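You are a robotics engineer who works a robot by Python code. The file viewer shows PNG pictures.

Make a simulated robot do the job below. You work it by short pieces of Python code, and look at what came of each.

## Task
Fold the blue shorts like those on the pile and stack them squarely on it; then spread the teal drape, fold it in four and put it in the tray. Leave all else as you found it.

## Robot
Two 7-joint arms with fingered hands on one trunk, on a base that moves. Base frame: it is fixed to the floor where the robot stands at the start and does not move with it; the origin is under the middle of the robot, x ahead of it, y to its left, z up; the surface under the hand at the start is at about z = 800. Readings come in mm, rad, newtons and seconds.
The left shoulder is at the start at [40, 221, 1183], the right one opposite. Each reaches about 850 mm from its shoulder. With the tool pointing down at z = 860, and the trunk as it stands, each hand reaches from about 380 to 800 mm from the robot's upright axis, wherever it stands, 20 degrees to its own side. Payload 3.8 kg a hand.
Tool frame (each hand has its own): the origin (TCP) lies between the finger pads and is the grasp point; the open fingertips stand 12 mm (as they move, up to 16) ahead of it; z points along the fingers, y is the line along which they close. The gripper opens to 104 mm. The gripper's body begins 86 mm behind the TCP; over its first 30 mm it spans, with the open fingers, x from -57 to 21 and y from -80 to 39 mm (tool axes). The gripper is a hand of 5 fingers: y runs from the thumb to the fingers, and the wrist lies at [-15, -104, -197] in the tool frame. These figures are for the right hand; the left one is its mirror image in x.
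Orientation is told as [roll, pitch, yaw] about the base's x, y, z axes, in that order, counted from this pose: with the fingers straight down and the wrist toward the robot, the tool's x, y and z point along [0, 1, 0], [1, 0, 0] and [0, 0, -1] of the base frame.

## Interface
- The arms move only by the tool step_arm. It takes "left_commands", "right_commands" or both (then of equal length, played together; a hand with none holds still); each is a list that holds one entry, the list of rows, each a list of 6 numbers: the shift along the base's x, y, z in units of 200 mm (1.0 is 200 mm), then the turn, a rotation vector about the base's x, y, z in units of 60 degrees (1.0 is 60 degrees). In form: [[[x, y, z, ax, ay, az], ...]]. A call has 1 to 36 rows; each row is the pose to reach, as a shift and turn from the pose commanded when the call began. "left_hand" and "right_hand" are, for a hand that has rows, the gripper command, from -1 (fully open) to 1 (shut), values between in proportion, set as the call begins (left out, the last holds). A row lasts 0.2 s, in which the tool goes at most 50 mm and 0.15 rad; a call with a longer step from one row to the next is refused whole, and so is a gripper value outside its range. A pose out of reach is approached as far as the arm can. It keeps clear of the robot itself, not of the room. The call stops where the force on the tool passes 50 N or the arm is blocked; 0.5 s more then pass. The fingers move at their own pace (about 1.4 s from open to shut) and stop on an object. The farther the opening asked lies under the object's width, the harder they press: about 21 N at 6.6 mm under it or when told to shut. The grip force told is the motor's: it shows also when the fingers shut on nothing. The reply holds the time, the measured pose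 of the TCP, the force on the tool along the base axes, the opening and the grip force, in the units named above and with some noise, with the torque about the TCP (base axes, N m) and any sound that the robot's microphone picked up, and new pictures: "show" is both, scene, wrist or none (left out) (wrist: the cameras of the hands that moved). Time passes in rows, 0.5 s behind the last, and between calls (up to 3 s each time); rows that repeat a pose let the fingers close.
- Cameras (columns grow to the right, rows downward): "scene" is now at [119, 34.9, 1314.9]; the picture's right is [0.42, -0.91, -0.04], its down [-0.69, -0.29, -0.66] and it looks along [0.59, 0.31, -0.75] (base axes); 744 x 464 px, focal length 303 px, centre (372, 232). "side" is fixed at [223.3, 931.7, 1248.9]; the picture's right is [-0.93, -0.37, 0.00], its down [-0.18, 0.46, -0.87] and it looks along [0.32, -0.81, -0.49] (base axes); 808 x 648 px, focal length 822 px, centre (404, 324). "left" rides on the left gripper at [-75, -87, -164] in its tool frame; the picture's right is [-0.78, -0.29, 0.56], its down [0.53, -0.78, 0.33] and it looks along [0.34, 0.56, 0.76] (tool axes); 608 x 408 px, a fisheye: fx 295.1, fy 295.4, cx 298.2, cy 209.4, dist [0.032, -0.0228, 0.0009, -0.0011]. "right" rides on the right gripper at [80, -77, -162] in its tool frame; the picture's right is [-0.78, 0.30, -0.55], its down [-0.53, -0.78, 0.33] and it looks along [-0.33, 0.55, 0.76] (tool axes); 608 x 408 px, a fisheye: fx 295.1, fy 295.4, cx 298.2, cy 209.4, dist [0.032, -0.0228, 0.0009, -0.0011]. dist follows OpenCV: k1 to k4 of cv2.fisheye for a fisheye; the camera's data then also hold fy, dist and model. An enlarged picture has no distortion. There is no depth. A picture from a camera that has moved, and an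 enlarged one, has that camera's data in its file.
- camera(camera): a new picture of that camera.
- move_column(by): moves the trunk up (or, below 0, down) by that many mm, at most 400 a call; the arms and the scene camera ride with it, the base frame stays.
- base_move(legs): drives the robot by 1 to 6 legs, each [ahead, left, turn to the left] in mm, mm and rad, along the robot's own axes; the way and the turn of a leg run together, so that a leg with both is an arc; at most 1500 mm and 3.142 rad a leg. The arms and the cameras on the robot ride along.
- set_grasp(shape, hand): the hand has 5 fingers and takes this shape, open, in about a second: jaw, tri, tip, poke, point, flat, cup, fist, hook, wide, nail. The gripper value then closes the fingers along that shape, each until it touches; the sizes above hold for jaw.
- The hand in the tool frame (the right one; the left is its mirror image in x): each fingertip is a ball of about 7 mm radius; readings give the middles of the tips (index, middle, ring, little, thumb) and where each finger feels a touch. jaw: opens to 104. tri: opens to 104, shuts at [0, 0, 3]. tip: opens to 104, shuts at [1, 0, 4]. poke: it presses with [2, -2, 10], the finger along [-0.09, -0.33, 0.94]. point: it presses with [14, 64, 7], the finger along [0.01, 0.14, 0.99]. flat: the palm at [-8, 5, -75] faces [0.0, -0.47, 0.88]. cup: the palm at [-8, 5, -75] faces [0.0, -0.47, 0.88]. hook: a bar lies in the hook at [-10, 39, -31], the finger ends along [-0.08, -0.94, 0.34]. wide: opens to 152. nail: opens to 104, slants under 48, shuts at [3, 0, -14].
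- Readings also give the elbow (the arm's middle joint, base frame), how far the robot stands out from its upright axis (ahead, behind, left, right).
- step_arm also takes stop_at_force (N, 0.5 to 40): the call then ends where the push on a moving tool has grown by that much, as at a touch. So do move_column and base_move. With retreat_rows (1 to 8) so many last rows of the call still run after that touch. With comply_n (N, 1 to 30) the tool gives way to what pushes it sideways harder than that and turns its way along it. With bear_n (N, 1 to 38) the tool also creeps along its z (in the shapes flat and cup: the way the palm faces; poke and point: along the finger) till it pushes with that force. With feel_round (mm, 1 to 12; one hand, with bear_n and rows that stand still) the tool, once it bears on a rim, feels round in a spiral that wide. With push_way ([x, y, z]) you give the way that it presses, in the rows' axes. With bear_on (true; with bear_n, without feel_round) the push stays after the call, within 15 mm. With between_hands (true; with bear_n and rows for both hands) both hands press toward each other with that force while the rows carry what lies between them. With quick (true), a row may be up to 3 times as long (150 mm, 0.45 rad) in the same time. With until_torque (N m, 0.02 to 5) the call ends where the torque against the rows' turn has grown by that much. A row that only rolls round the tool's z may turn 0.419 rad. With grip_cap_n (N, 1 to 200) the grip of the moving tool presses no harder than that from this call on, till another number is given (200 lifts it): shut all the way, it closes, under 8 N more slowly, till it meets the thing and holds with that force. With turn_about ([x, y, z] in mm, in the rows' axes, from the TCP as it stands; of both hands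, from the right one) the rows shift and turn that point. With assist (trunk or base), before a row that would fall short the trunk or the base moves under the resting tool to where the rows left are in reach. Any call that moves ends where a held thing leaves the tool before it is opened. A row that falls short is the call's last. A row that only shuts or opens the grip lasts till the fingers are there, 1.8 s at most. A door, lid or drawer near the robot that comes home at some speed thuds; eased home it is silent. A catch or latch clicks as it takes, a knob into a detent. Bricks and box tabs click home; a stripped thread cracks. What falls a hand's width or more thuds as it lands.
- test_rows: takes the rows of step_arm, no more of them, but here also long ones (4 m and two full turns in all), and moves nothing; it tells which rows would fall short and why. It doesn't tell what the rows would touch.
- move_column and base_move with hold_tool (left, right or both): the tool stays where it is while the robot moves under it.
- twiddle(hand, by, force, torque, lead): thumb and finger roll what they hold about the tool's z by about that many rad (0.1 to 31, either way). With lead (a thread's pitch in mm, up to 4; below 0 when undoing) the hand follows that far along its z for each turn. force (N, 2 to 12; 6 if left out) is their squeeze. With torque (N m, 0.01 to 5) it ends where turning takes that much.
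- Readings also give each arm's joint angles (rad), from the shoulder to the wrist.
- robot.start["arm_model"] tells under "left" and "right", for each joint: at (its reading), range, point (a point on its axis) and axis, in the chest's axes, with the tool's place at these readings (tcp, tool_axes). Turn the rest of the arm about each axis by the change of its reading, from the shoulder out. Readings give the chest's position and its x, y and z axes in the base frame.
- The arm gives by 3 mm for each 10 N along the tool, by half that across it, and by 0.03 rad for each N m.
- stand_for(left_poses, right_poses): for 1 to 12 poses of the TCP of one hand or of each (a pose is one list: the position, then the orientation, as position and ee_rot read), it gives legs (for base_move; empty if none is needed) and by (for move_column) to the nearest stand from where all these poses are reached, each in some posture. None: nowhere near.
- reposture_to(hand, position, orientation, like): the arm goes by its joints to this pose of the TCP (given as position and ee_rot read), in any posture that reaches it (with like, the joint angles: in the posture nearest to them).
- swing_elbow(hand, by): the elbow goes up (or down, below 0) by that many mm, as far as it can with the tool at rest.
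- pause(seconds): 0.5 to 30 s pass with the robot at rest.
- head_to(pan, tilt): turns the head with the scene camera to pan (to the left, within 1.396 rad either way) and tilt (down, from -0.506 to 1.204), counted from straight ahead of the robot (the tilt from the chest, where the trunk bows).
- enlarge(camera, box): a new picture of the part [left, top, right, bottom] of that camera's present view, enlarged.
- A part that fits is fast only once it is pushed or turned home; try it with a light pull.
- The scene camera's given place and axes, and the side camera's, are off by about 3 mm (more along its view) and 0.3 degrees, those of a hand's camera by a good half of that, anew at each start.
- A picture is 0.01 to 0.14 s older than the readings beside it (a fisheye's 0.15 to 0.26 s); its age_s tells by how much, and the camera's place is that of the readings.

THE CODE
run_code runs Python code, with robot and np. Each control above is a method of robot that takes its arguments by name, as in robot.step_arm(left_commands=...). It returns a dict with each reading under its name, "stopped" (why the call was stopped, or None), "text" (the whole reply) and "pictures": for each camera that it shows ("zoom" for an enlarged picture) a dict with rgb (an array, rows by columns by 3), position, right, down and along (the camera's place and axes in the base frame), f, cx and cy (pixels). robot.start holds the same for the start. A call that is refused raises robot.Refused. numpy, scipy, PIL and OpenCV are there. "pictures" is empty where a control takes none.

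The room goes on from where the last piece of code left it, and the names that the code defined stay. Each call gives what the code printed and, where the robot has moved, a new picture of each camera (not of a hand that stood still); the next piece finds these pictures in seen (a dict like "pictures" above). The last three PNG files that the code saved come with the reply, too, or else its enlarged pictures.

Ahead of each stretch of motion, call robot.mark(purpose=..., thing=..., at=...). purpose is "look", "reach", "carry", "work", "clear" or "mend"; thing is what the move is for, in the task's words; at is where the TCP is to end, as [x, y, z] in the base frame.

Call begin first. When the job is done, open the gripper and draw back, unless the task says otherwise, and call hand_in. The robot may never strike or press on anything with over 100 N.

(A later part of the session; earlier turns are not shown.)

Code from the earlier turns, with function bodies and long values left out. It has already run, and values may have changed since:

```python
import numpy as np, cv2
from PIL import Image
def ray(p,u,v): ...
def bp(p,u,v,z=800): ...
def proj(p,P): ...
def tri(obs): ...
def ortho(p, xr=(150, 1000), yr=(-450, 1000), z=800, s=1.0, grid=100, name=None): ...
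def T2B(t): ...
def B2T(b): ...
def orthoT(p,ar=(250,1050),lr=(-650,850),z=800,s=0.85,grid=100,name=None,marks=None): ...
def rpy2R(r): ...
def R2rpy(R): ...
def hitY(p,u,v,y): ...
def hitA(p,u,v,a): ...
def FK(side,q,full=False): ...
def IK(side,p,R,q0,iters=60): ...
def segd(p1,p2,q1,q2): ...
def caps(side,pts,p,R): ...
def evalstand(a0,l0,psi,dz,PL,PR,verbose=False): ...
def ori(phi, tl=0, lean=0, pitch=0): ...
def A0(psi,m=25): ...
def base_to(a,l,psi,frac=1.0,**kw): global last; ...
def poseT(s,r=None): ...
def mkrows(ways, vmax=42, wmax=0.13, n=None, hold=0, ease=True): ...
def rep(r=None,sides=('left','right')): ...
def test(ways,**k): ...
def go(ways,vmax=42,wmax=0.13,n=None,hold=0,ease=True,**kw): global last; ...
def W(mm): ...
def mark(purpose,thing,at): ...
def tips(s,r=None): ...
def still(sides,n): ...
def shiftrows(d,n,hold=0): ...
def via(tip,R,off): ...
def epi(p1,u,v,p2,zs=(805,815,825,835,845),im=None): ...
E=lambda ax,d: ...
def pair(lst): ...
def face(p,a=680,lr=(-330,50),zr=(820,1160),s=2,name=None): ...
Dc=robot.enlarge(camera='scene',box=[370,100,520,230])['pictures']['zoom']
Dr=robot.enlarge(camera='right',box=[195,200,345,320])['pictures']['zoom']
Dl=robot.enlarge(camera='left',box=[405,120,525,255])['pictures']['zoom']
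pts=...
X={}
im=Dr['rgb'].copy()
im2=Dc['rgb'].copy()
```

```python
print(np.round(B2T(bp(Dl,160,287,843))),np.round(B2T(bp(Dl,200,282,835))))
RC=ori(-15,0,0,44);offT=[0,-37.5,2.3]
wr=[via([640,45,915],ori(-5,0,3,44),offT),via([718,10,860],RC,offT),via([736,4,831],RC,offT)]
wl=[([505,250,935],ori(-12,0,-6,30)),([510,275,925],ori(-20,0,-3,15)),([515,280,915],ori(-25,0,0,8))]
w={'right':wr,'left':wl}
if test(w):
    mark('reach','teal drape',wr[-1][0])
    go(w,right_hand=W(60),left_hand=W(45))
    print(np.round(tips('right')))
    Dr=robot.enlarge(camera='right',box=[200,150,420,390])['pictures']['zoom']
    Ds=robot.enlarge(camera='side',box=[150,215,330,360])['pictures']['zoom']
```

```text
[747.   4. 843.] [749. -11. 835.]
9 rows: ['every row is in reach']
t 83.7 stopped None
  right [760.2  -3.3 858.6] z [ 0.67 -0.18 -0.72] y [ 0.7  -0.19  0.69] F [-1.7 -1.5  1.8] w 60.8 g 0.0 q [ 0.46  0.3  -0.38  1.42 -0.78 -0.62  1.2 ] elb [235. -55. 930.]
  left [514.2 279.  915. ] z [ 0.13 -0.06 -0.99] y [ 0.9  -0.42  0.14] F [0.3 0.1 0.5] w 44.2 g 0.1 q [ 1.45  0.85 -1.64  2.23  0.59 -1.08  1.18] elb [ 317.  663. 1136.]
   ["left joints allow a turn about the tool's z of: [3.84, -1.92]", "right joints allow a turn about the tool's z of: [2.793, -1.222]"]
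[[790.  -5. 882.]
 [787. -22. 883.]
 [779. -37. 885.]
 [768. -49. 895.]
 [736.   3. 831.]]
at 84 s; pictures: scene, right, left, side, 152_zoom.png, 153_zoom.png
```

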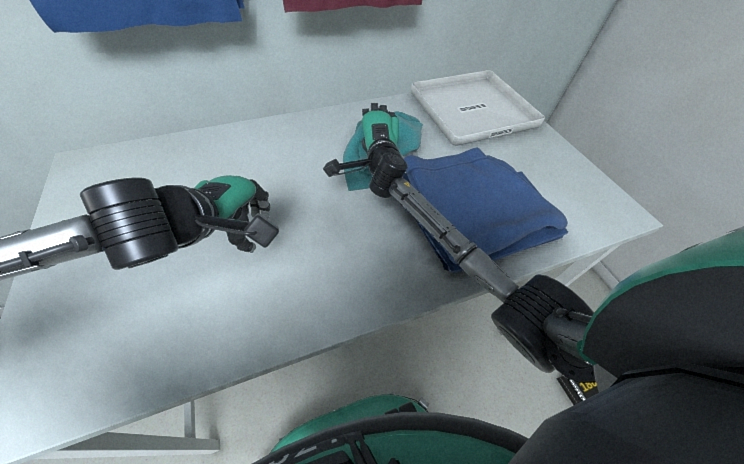

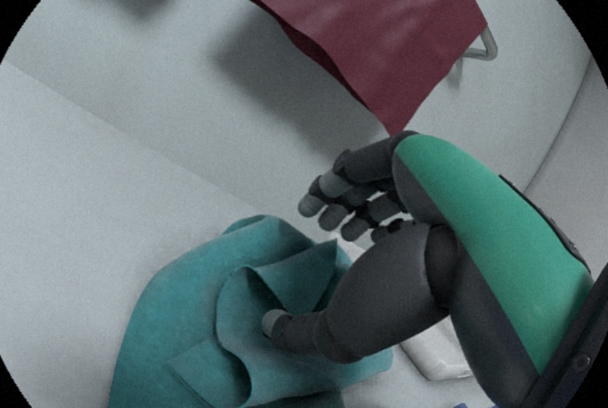

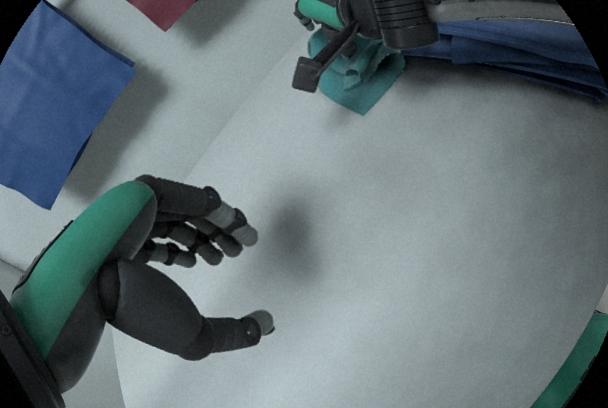

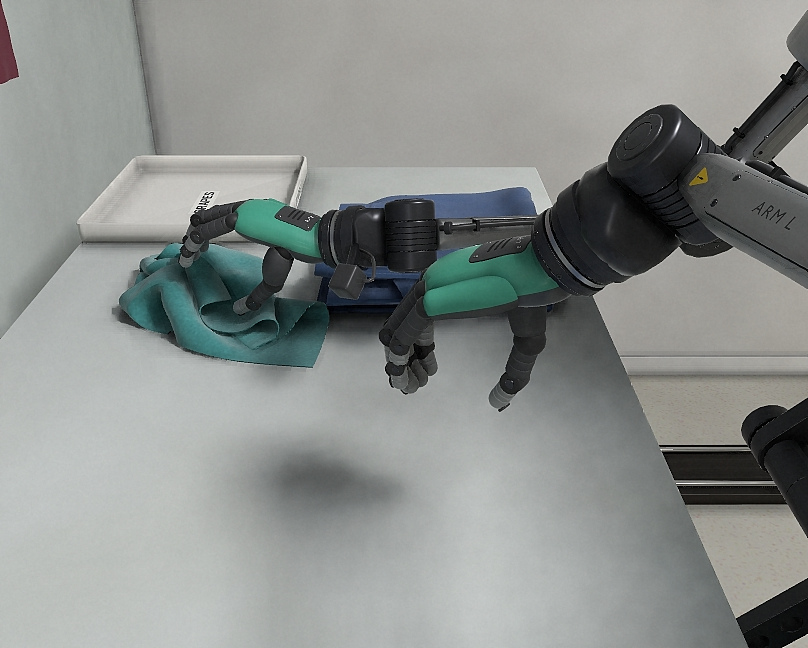

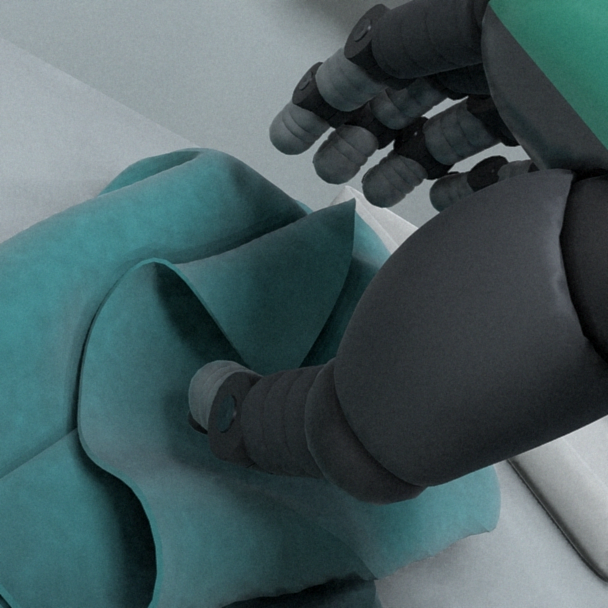

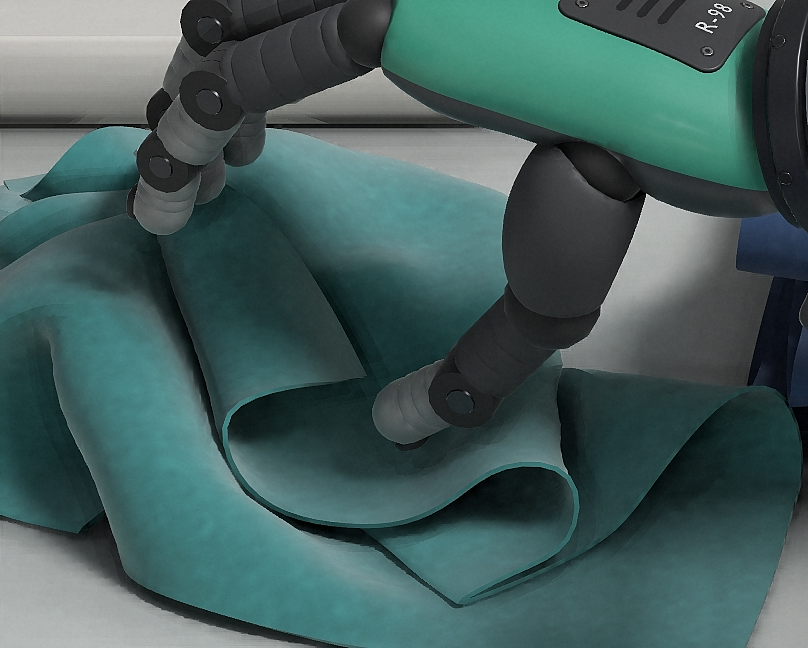

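```python
go({'right':[via([750,1,828],RC,offT),via([768,-3,828],RC,offT)]},vmax=12)
Ds=robot.enlarge(camera='side',box=[150,215,330,360])['pictures']['zoom']
Dr=robot.enlarge(camera='right',box=[200,150,420,390])['pictures']['zoom']
```

```text
t 84.8 stopped None
  right [791.8 -10.2 855.5] z [ 0.67 -0.18 -0.72] y [ 0.7  -0.19  0.69] F [-1.4 -1.4  1.7] w 60.8 g 0.0 q [ 0.56  0.26 -0.38  1.24 -0.82 -0.56  1.24] elb [262. -44. 942.]
   ["right joints allow a turn about the tool's z of: [1.92, -2.618]"]
at 85 s; pictures: scene, right, side, 156_zoom.png, 157_zoom.png
```

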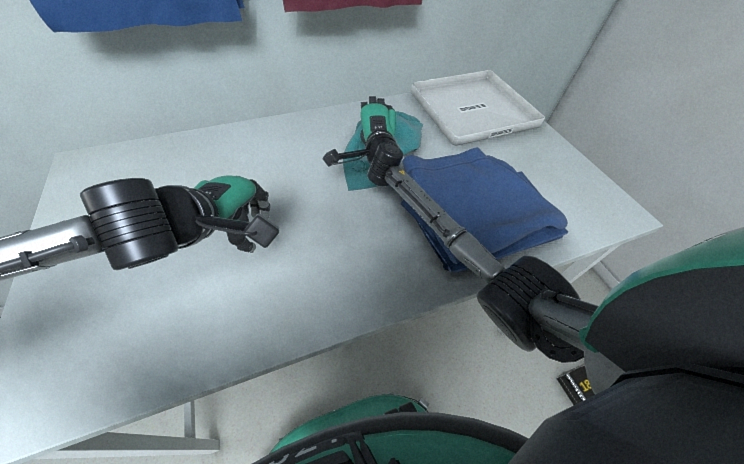

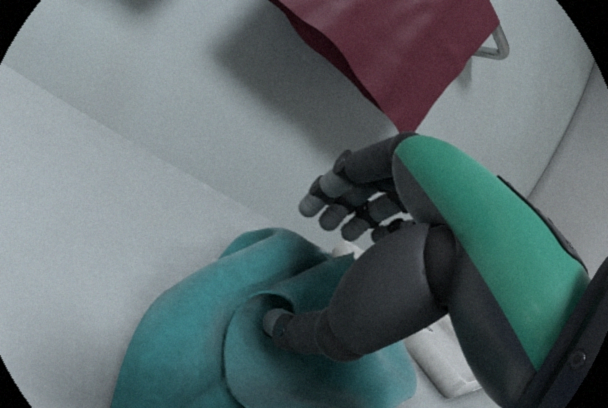

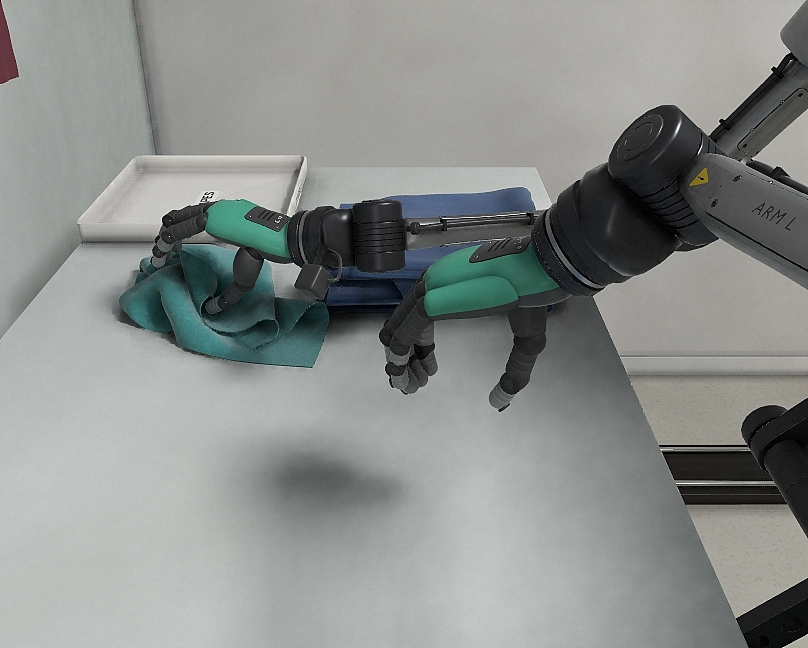

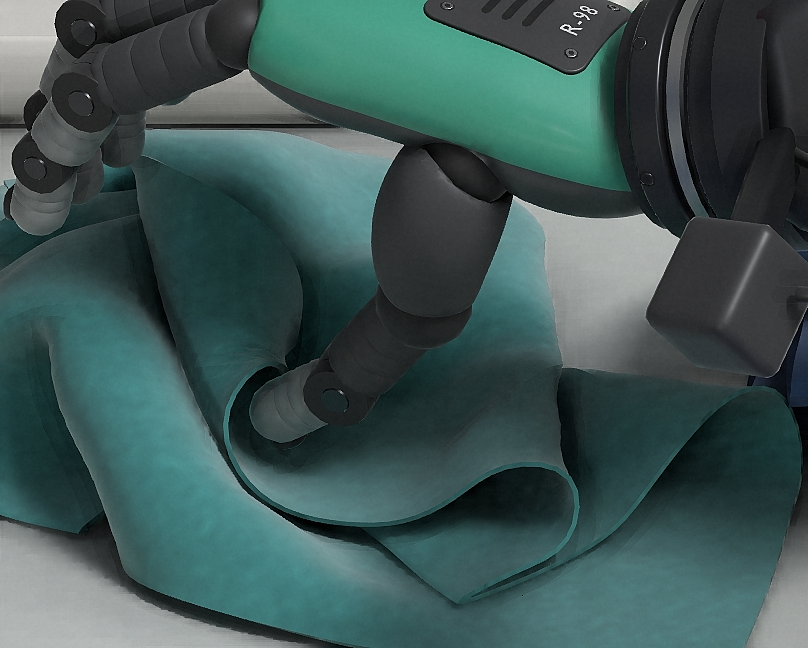

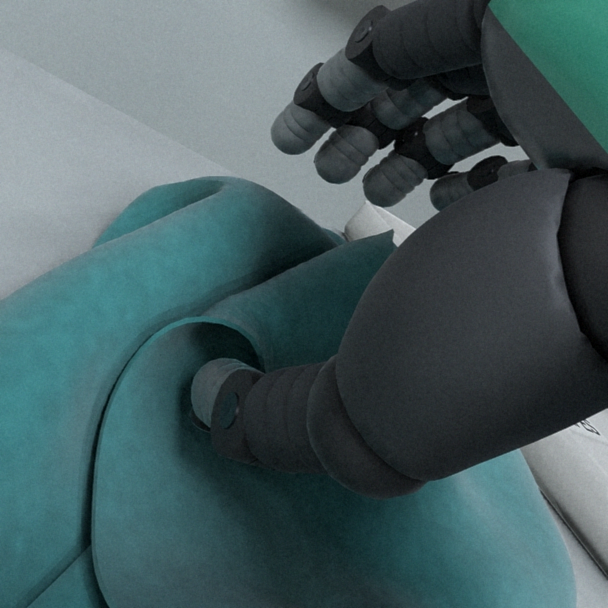

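```python
pR,RR=poseT('right')
mark('work','teal drape',pR-RR[:,1]*21)
go({'right':[(pR-RR[:,1]*21+[0,-3,0],RC)]},n=4,hold=2,ease=False,right_hand=1)
Ds=robot.enlarge(camera='side',box=[150,215,330,360])['pictures']['zoom']
Dr=robot.enlarge(camera='right',box=[200,150,420,390])['pictures']['zoom']
```

```text
t 87.3 stopped None
  right [777.7  -8.1 840.5] z [ 0.67 -0.18 -0.72] y [ 0.69 -0.18  0.7 ] F [-1.2 -1.4  2. ] w 0.0 g 10.8 q [ 0.51  0.25 -0.36  1.27 -0.89 -0.55  1.3 ] elb [249. -43. 933.]
   ['left_mean force: [0.32, -0.16, 0.42]', 'right_mean force: [-0.63, -1.76, 1.92]', "right joints allow a turn about the tool's z of: [2.269, -3.142]"]
at 87 s; pictures: scene, right, side, 160_zoom.png, 161_zoom.png
```

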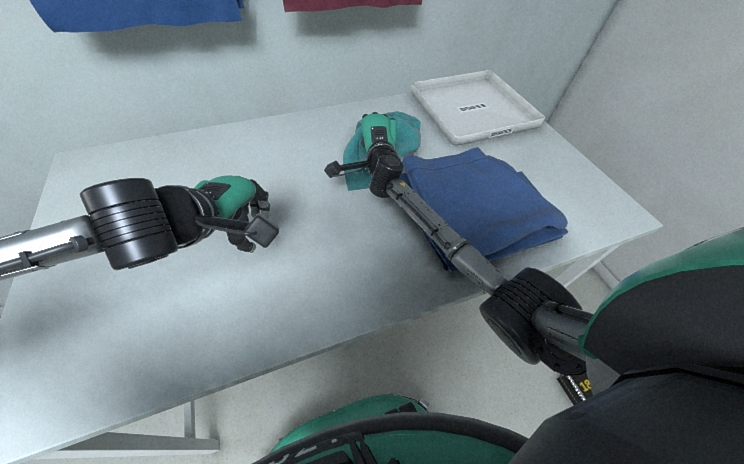

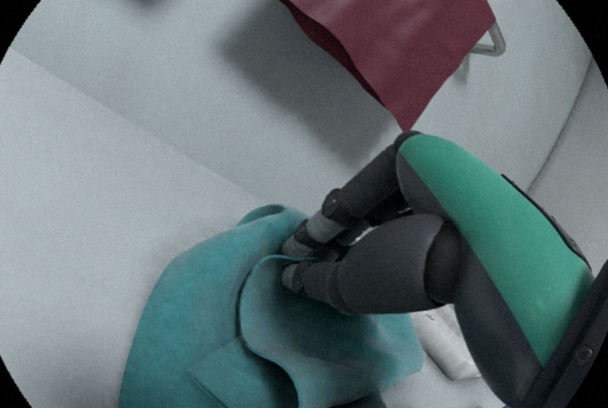

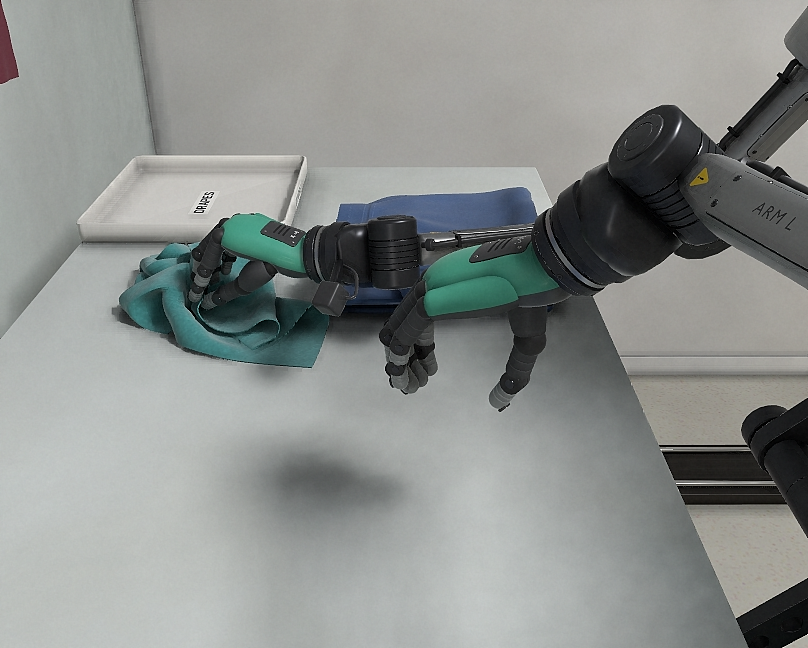

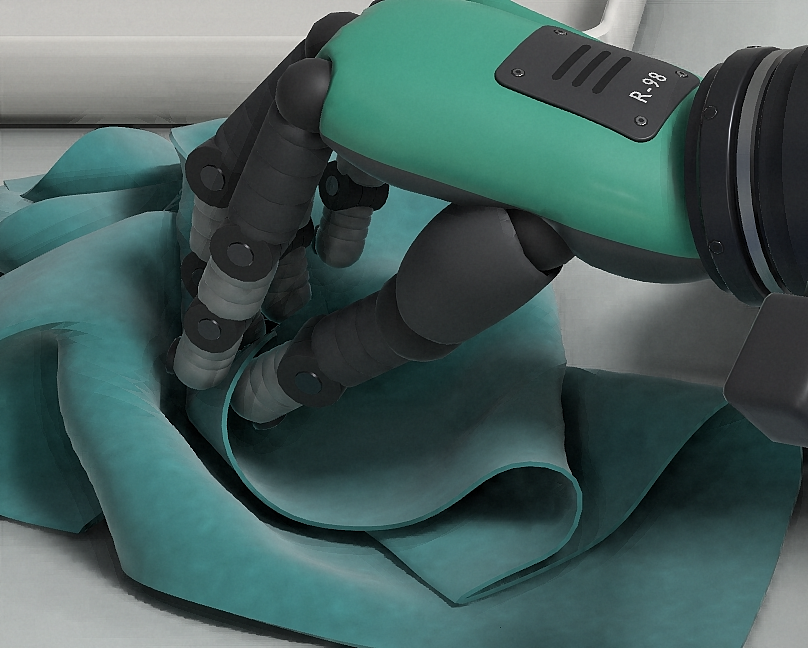

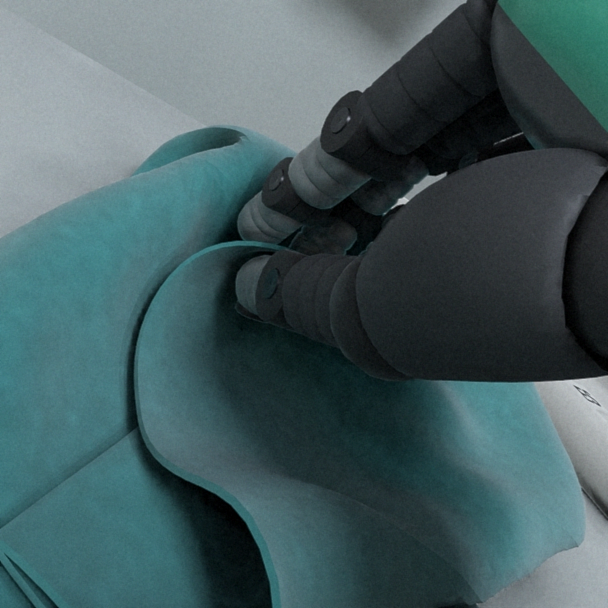

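```python
w={'right':[([776,-18,885],RC),([772,-55,945],ori(0,0,0,42)),([770,-90,985],ori(14,0,0,40))]}
if test(w,vmax=20):
    mark('work','teal drape',[770,-90,985])
    go(w,vmax=20)
    Ds=robot.enlarge(camera='side',box=[90,90,400,390])['pictures']['zoom']
    Dc=robot.enlarge(camera='scene',box=[300,40,480,220])['pictures']['zoom']
```

```text
10 rows: ['every row is in reach']
t 90.5 stopped None
  right [770.2 -91.1 985.4] z [ 0.62  0.15 -0.77] y [0.74 0.18 0.64] F [-1.2 -1.2  1.2] w 0.0 g 21.1 q [ 1.11  1.08 -1.13  1.43  0.86 -0.14  0.48] elb [ 254. -226. 1109.]
   ["right joints allow a turn about the tool's z of: [0.0, 0.0]"]
at 91 s; pictures: scene, right, side, 165_zoom.png, 166_zoom.png
```

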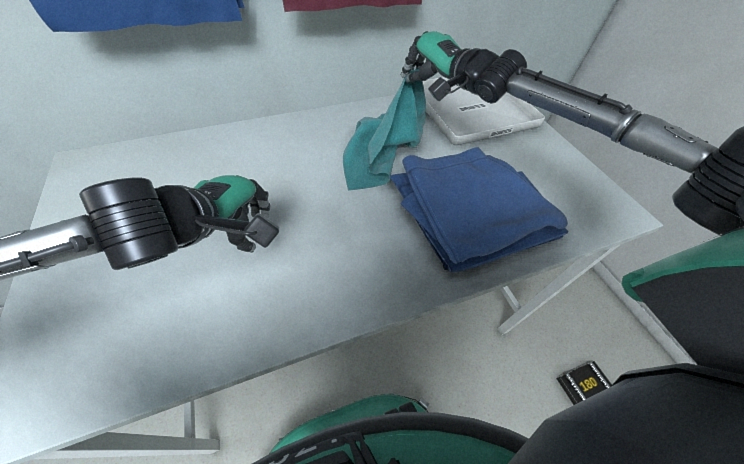

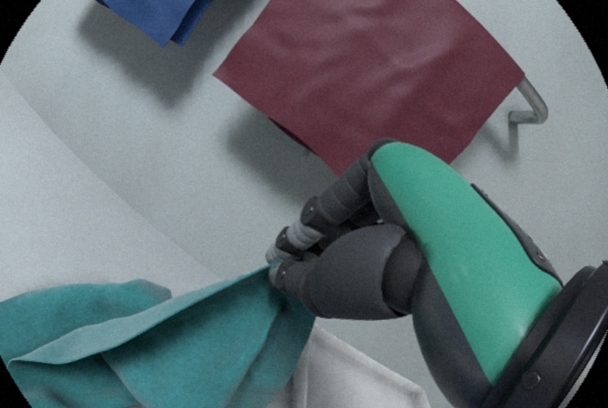

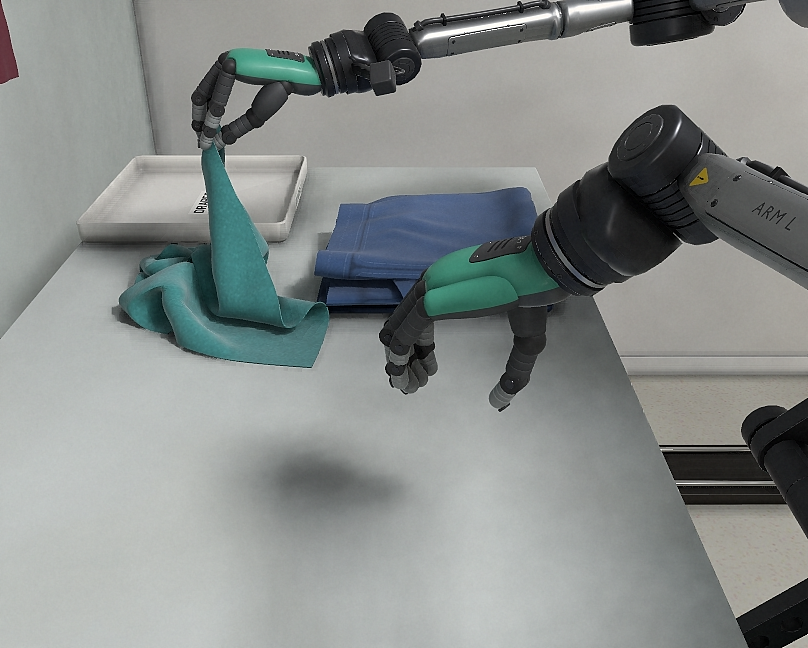

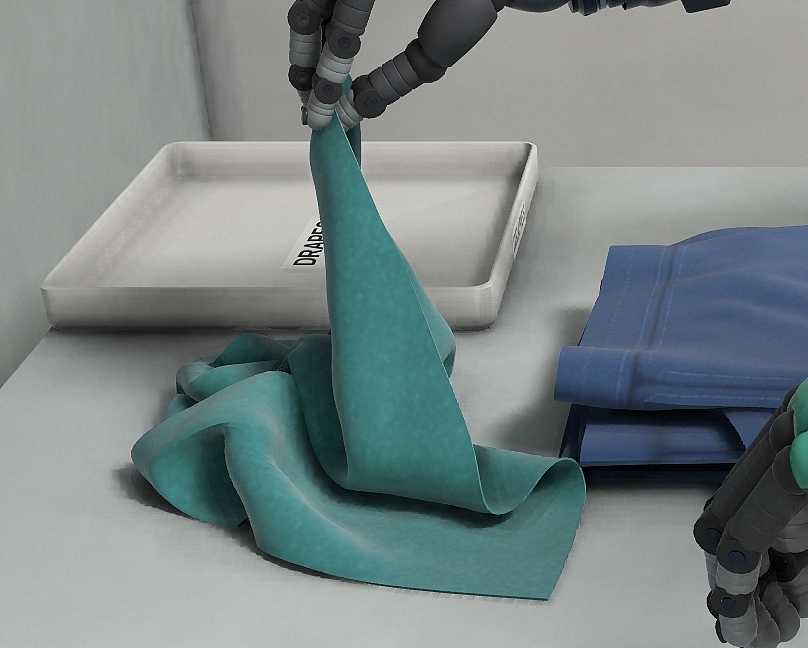

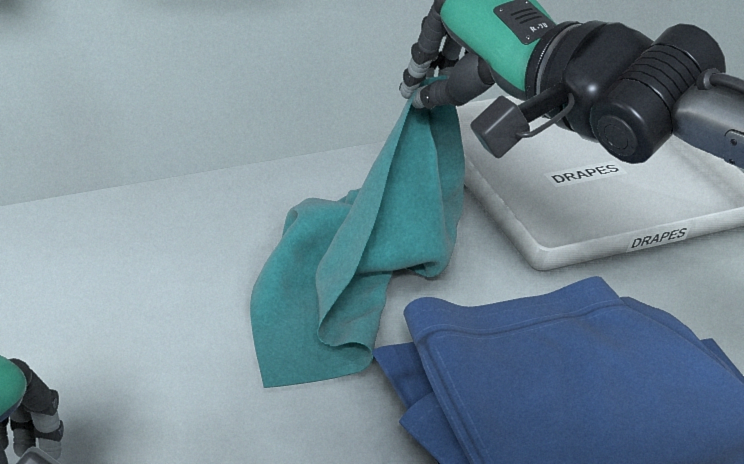

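```python
Sk=robot.enlarge(camera='scene',box=[330,110,600,290])['pictures']['zoom']
a=orthoT(Sk,ar=(330,760),lr=(-370,130),z=803,s=1.25,grid=50)
b=orthoT(Sk,ar=(330,760),lr=(-370,130),z=845,s=1.25,grid=50)
Image.fromarray(np.hstack([a,b])).save('o.png');Image.fromarray(Sk['rgb']).save('sk.png')
RA=ori(-8,0,0,1)
w={'left':[([610,140,885],ori(-12,0,0,3)),([675,66,850],RA),([675,66,822],RA)]}
if test(w):
    mark('reach','teal drape',[675,66,822])
    go(w,left_hand=W(42))
    Image.fromarray(orthoT(seen['left'],ar=(600,780),lr=(-20,160),z=804,s=3,grid=50,marks=tips('left'))).save('h.png')
```

```text
10 rows: ['every row is in reach']
t 93.7 stopped None
  left [676.   66.3 822.6] z [ 0.02 -0.   -1.  ] y [ 0.99 -0.14  0.02] F [0.3 0.2 0. ] w 41.5 g 0.1 q [ 1.32 -0.35 -1.56  0.56  0.71 -0.95  1.03] elb [ 358.  337. 1094.]
   ["left joints allow a turn about the tool's z of: [0.698, 0.0]"]
at 94 s; pictures: scene, left, side, o.png, sk.png, h.png
```

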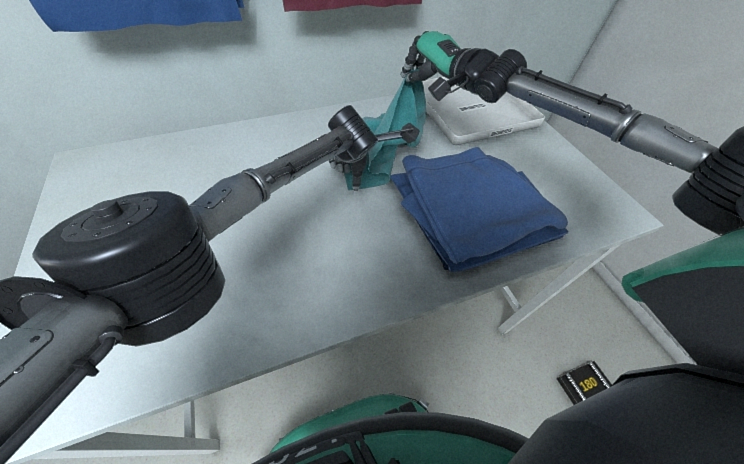

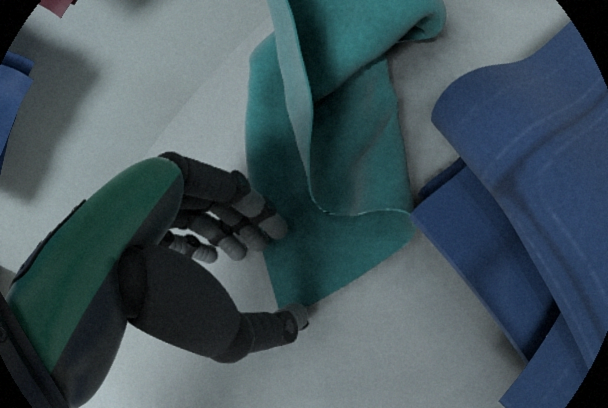

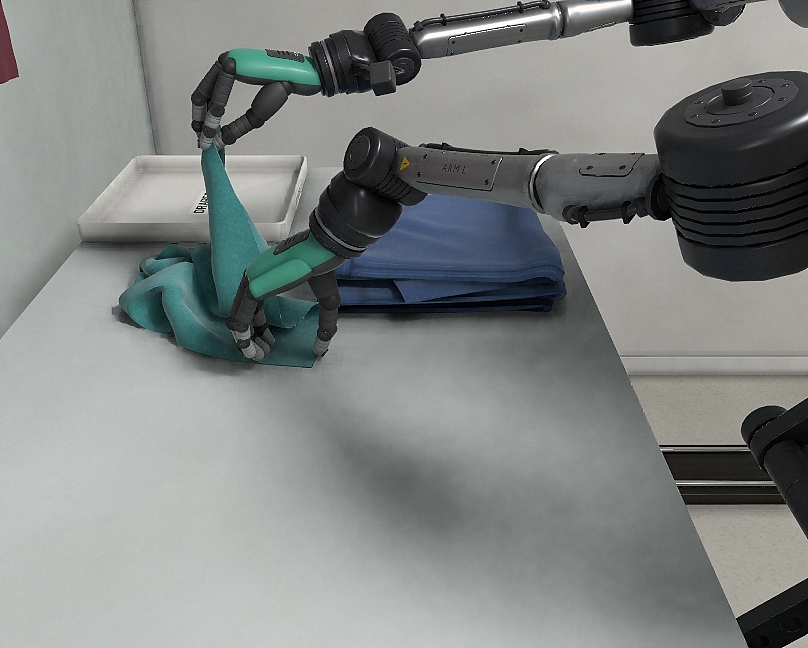

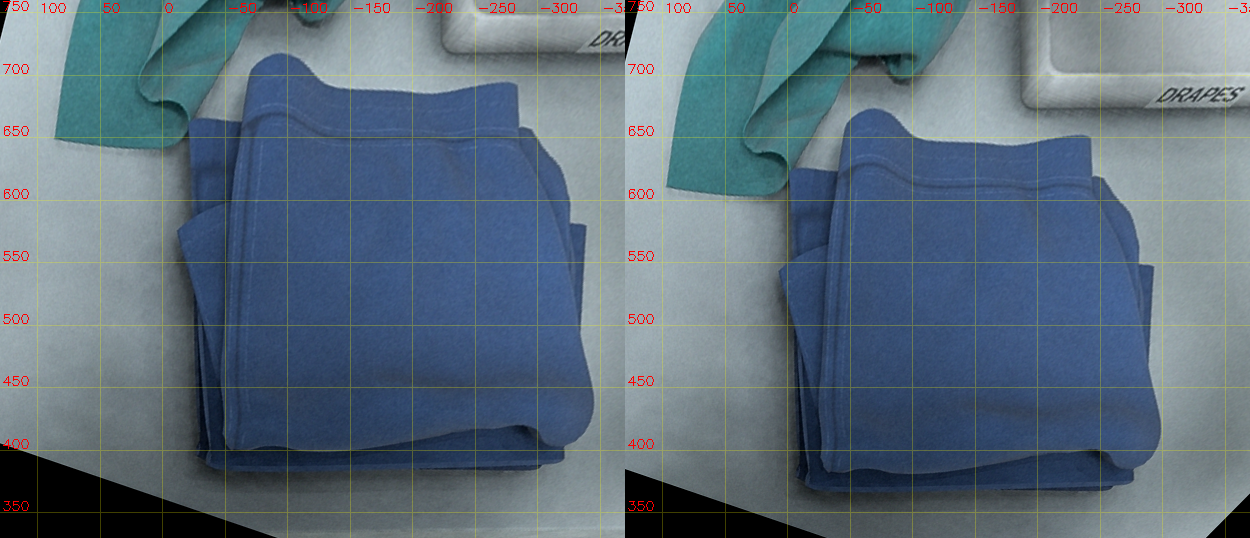

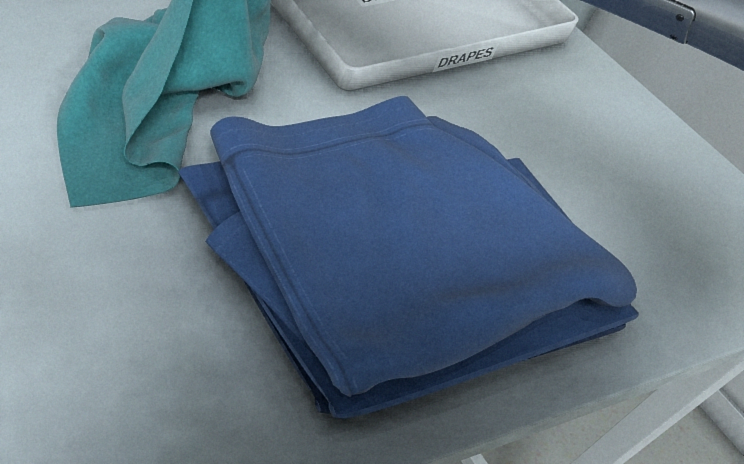

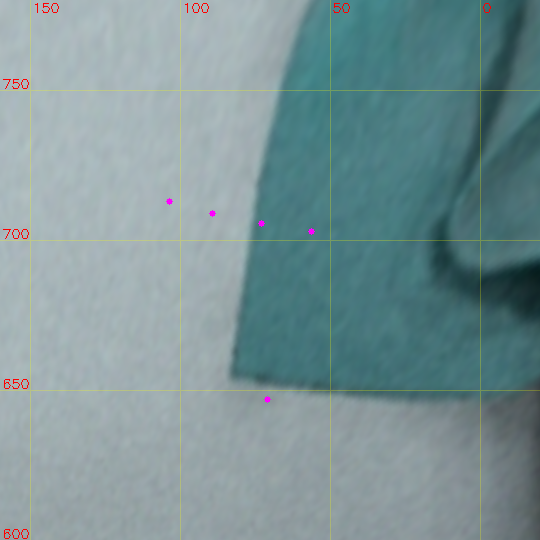

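```python
cl=robot.camera(camera='left')['pictures']['left']
Image.fromarray(orthoT(cl,ar=(600,780),lr=(-20,160),z=803,s=3,grid=50,marks=tips('left'))).save('h.png');print(np.round(tips('left')))
```

```text
[[703.  56. 819.]
 [706.  73. 818.]
 [709.  89. 823.]
 [713. 104. 835.]
 [647.  71. 819.]]
at 94 s; pictures: h.png
```

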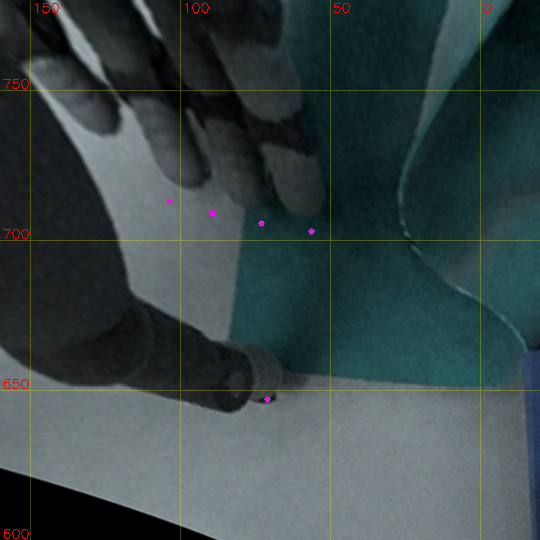

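```python
mark('work','teal drape',[705,59,813])
go({'left':[([692,61,817],RA)]},n=2)
last=robot.step_arm(**still(('left',),5),bear_n=7);rep(sides=['left'])
last=robot.step_arm(left_commands=shiftrows(RA[:,1]*9,2,0),left_hand=W(20),bear_n=7);rep(sides=['left'])
last=robot.step_arm(left_commands=shiftrows(RA[:,1]*7,2,2),left_hand=1,bear_n=6);rep(sides=['left'])
robot.enlarge(camera='left',box=[200,170,400,350]);
```

```text
t 94.3 stopped None
  left [682.2  63.9 820. ] z [ 0.02 -0.   -1.  ] y [ 0.99 -0.14  0.02] F [ 0.   0.1 -0.1] w 41.5 g 0.0 q [ 1.32 -0.42 -1.54  0.42  0.74 -0.9   0.97] elb [ 349.  318. 1097.]
   ['left hand out of reach, approached as far as the arm can: row 2 (row 2: joint 2 at its end (1 is at the shoulder); short by 10.0 mm and 0.0 rad)', "left joints allow a turn about the tool's z of: [0.524, 0.0]"]
t 95.5 stopped None
  left [682.9  65.3 817.3] z [ 0.03 -0.   -1.  ] y [ 0.99 -0.14  0.03] F [ 0.7 -0.3  6.7] w 41.8 g 0.0 q [ 1.31 -0.42 -1.55  0.42  0.72 -0.88  0.98] elb [ 348.  318. 1095.]
   ['left_mean force: [0.4, 0.41, 4.09]', 'left hand out of reach, approached as far as the arm can: row 4 (row 4: joint 2 at its end (1 is at the shoulder); short by 0.0 mm and 0.0 rad)', 'right_mean force: [-0.76, -1.74, 1.35]', "left joints allow a turn about the tool's z of: [0.524, 0.0]"]
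t 96.4 stopped None
  left [683.5  65.6 816.6] z [ 0.03 -0.   -1.  ] y [ 0.99 -0.14  0.03] F [ 0.3 -0.3  3.3] w 24.8 g 18.7 q [ 1.31 -0.42 -1.55  0.42  0.72 -0.88  0.98] elb [ 348.  318. 1095.]
   ['left hand out of reach, approached as far as the arm can: row 1 (row 1: joint 2 at its end (1 is at the shoulder); short by 3.0 mm and 0.0 rad)', "left joints allow a turn about the tool's z of: [0.524, 0.0]"]
t 97.2 stopped None
  left [683.9  66.3 815.9] z [ 0.03 -0.01 -1.  ] y [ 0.99 -0.14  0.03] F [-0.5 -0.1  5.4] w 11.2 g 21.7 q [ 1.31 -0.42 -1.55  0.4   0.73 -0.87  0.97] elb [ 348.  317. 1095.]
   ['left hand out of reach, approached as far as the arm can: row 1 (row 1: joint 2 at its end (1 is at the shoulder); short by 2.0 mm and 0.0 rad)', "left joints allow a turn about the tool's z of: [0.524, 0.0]"]
at 97 s; pictures: scene, left, side, 177_zoom.png
```

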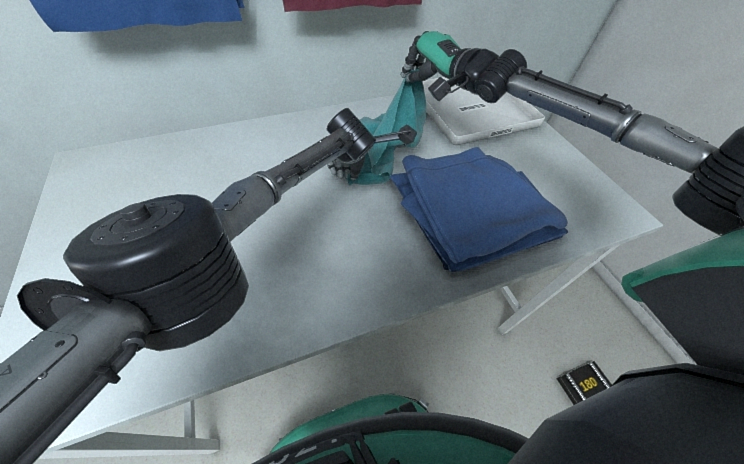

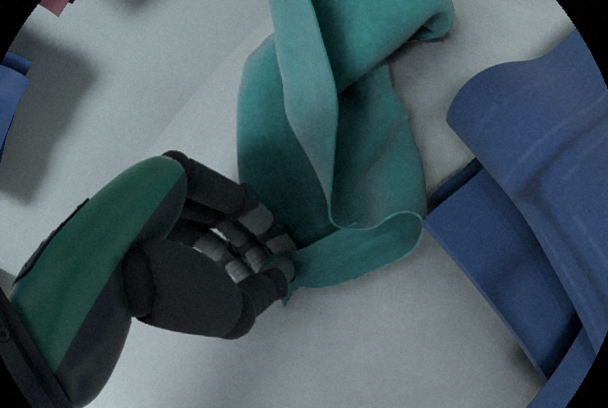

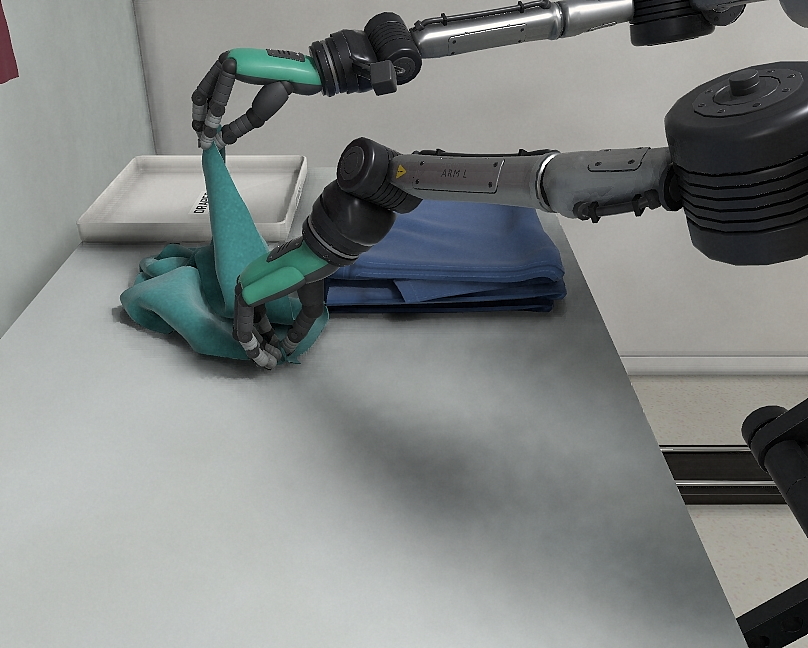

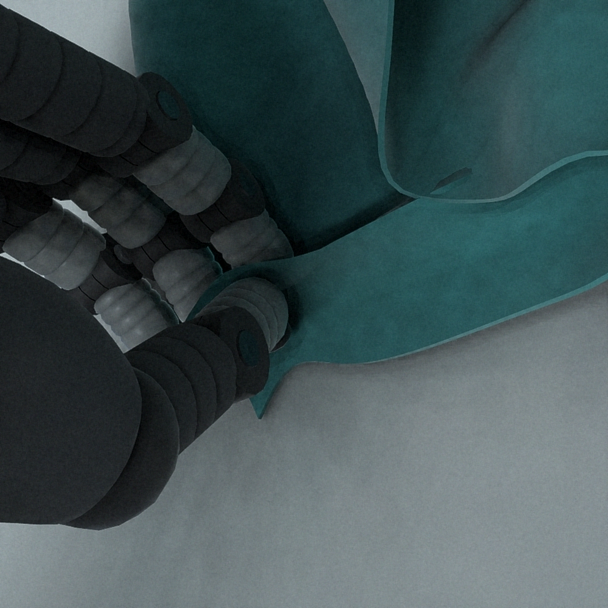

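```python
w={'left':[([684,80,870],ori(-8,0,0,5)),([710,220,1010],ori(-5,0,0,20)),([730,400,1150],ori(0,0,0,35))],
   'right':[([772,-85,1000],ori(14,0,0,40)),([775,-10,1075],ori(10,0,0,40)),([745,110,1160],ori(5,0,0,40))]}
if test(w,vmax=32):
    mark('work','teal drape',[730,400,1150])
    go(w,vmax=32)
```

```text
18 rows: ['every row is in reach']
t 101.7 stopped None
  left [ 730.8  399.6 1148.1] z [ 0.57  0.   -0.82] y [ 0.82 -0.    0.57] F [-0.1 -0.2  1.3] w 0.0 g 21.4 q [ 1.7   0.85 -1.41  1.8   0.54 -1.07  1.17] elb [ 323.  662. 1194.]
  right [ 744.9  109.8 1159.6] z [ 0.64  0.06 -0.77] y [0.76 0.07 0.64] F [-1.2 -1.4  1. ] w 0.0 g 20.8 q [ 1.28  0.69 -0.9   1.78  0.35 -1.07  0.88] elb [ 340. -147. 1108.]
   ["left joints allow a turn about the tool's z of: [2.793, -2.618]", "right joints allow a turn about the tool's z of: [2.793, -2.793]"]
at 102 s; pictures: scene, right, left, side
```

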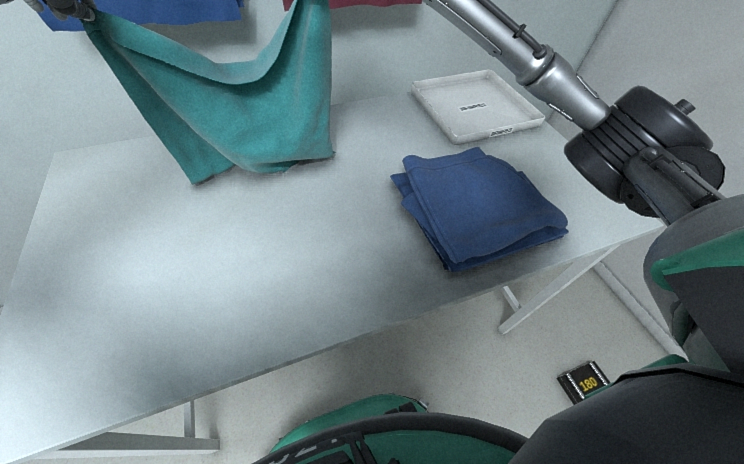

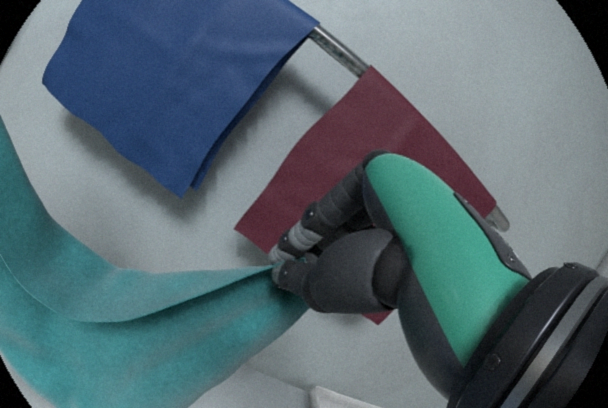

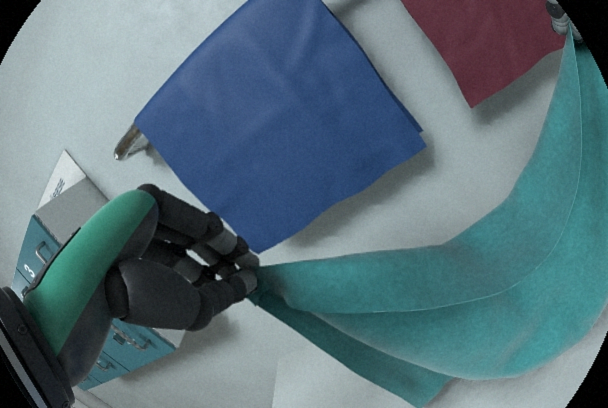

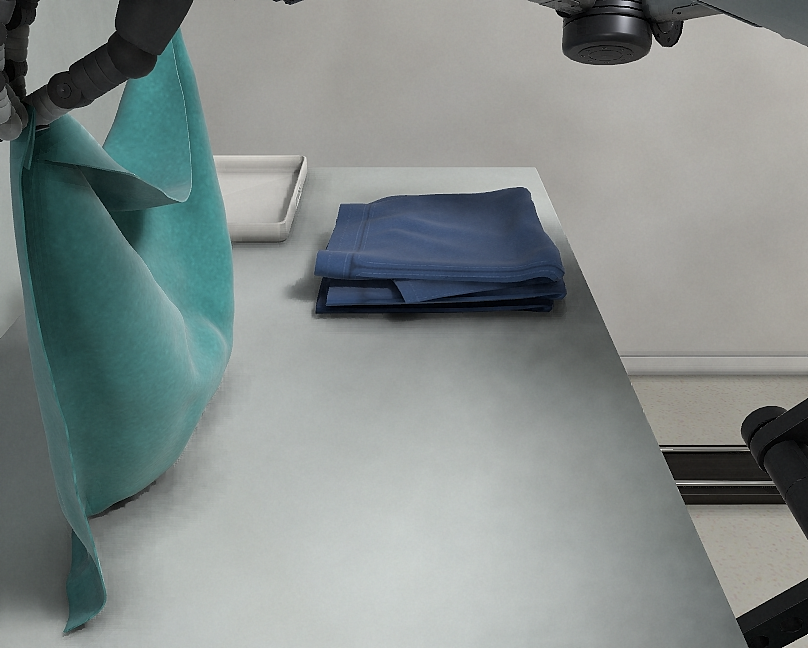

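```python
w={'left':[([740,520,1240],ori(0,0,0,42))],'right':[([740,155,1240],ori(0,0,0,42))]}
if test(w,vmax=25):
    mark('work','teal drape',[740,520,1240])
    go(w,vmax=25)
    mark('look','teal drape',[740,520,1240])
    last=robot.head_to(pan=0.1,tilt=0.55)
    Image.fromarray(face(last['pictures']['scene'],750,lr=(50,620),zr=(780,1290),s=1.5)).save('f.png')
```

```text
7 rows: ['every row is in reach']
t 104.6 stopped None
  left [ 740.2  520.4 1239.7] z [ 0.67 -0.   -0.74] y [ 0.74 -0.    0.67] F [ 0.  -0.5  1.4] w 0.0 g 20.7 q [ 1.78  1.08 -1.33  1.73  0.71 -0.83  0.92] elb [ 268.  707. 1209.]
  right [ 740.3  155.2 1239.9] z [ 0.67 -0.   -0.74] y [ 0.74 -0.    0.67] F [-1.5 -1.8  1.4] w 0.0 g 20.6 q [ 1.47  0.49 -0.93  1.69  0.28 -1.29  0.91] elb [ 377.  -96. 1146.]
   ["left joints allow a turn about the tool's z of: [2.094, -2.618]", "right joints allow a turn about the tool's z of: [2.094, -2.269]"]
at 106 s; pictures: scene, right, left, side, f.png
```

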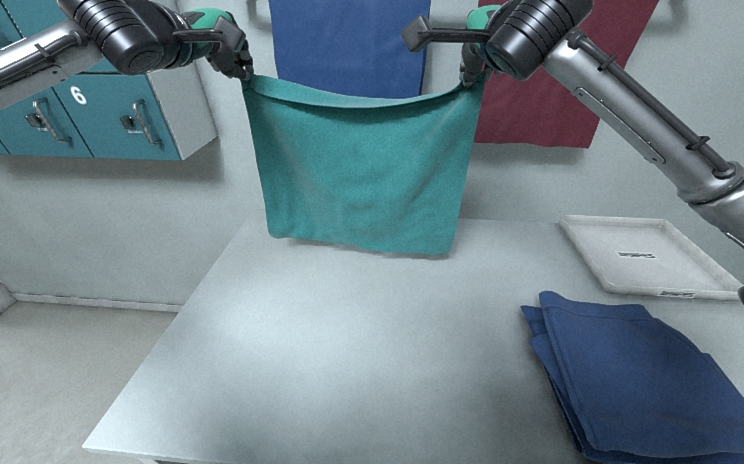

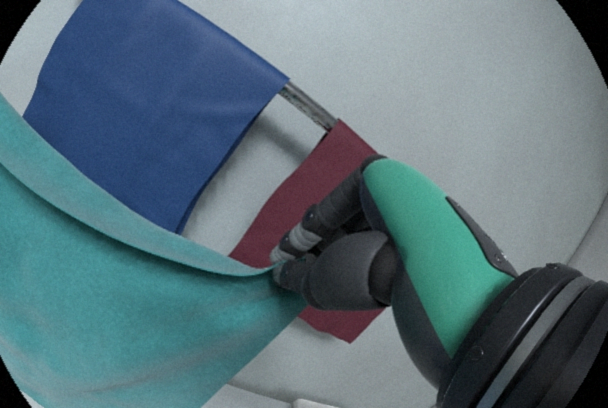

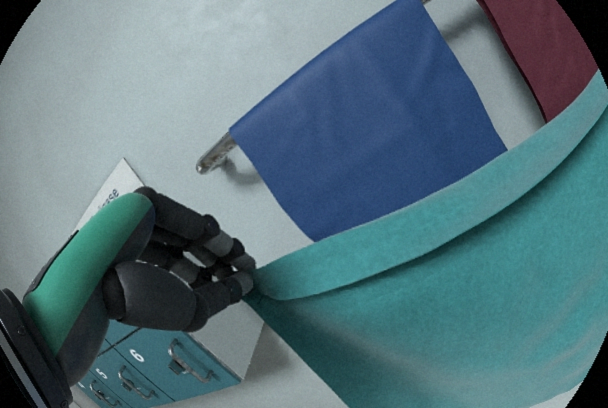

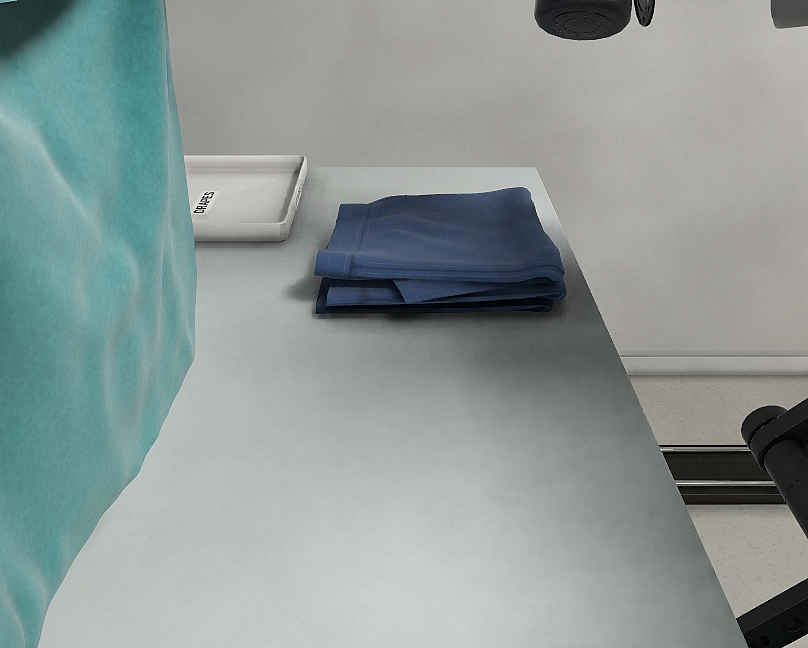

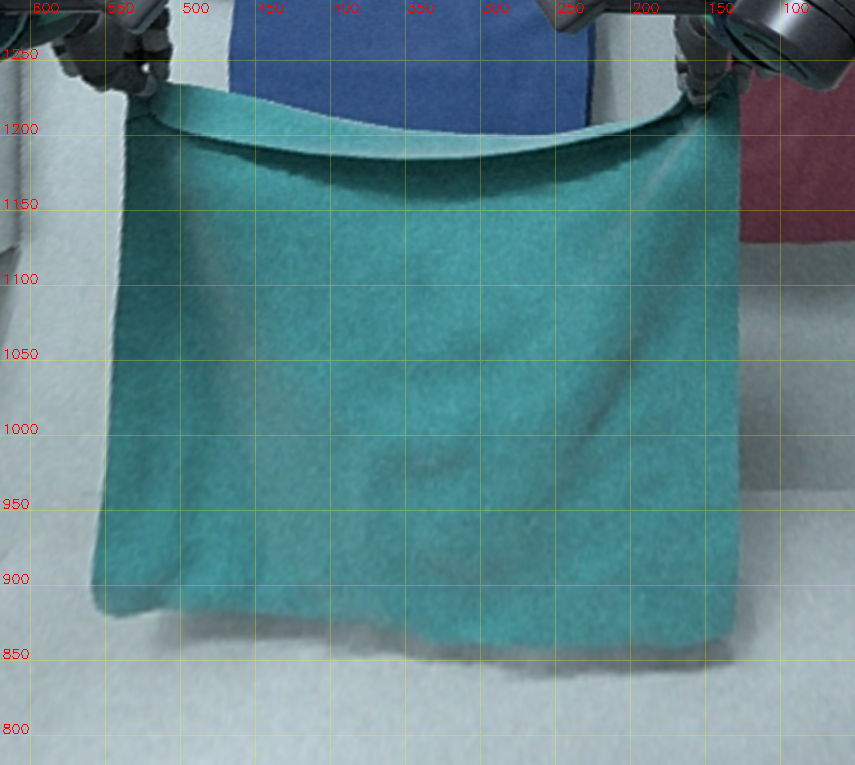

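```python
robot.enlarge(camera='scene',box=[250,190,470,290]);
robot.enlarge(camera='scene',box=[420,30,530,130]);
robot.enlarge(camera='side',box=[0,280,330,648]);
```

```text
at 106 s; pictures: 186_zoom.png, 187_zoom.png, 188_zoom.png
```

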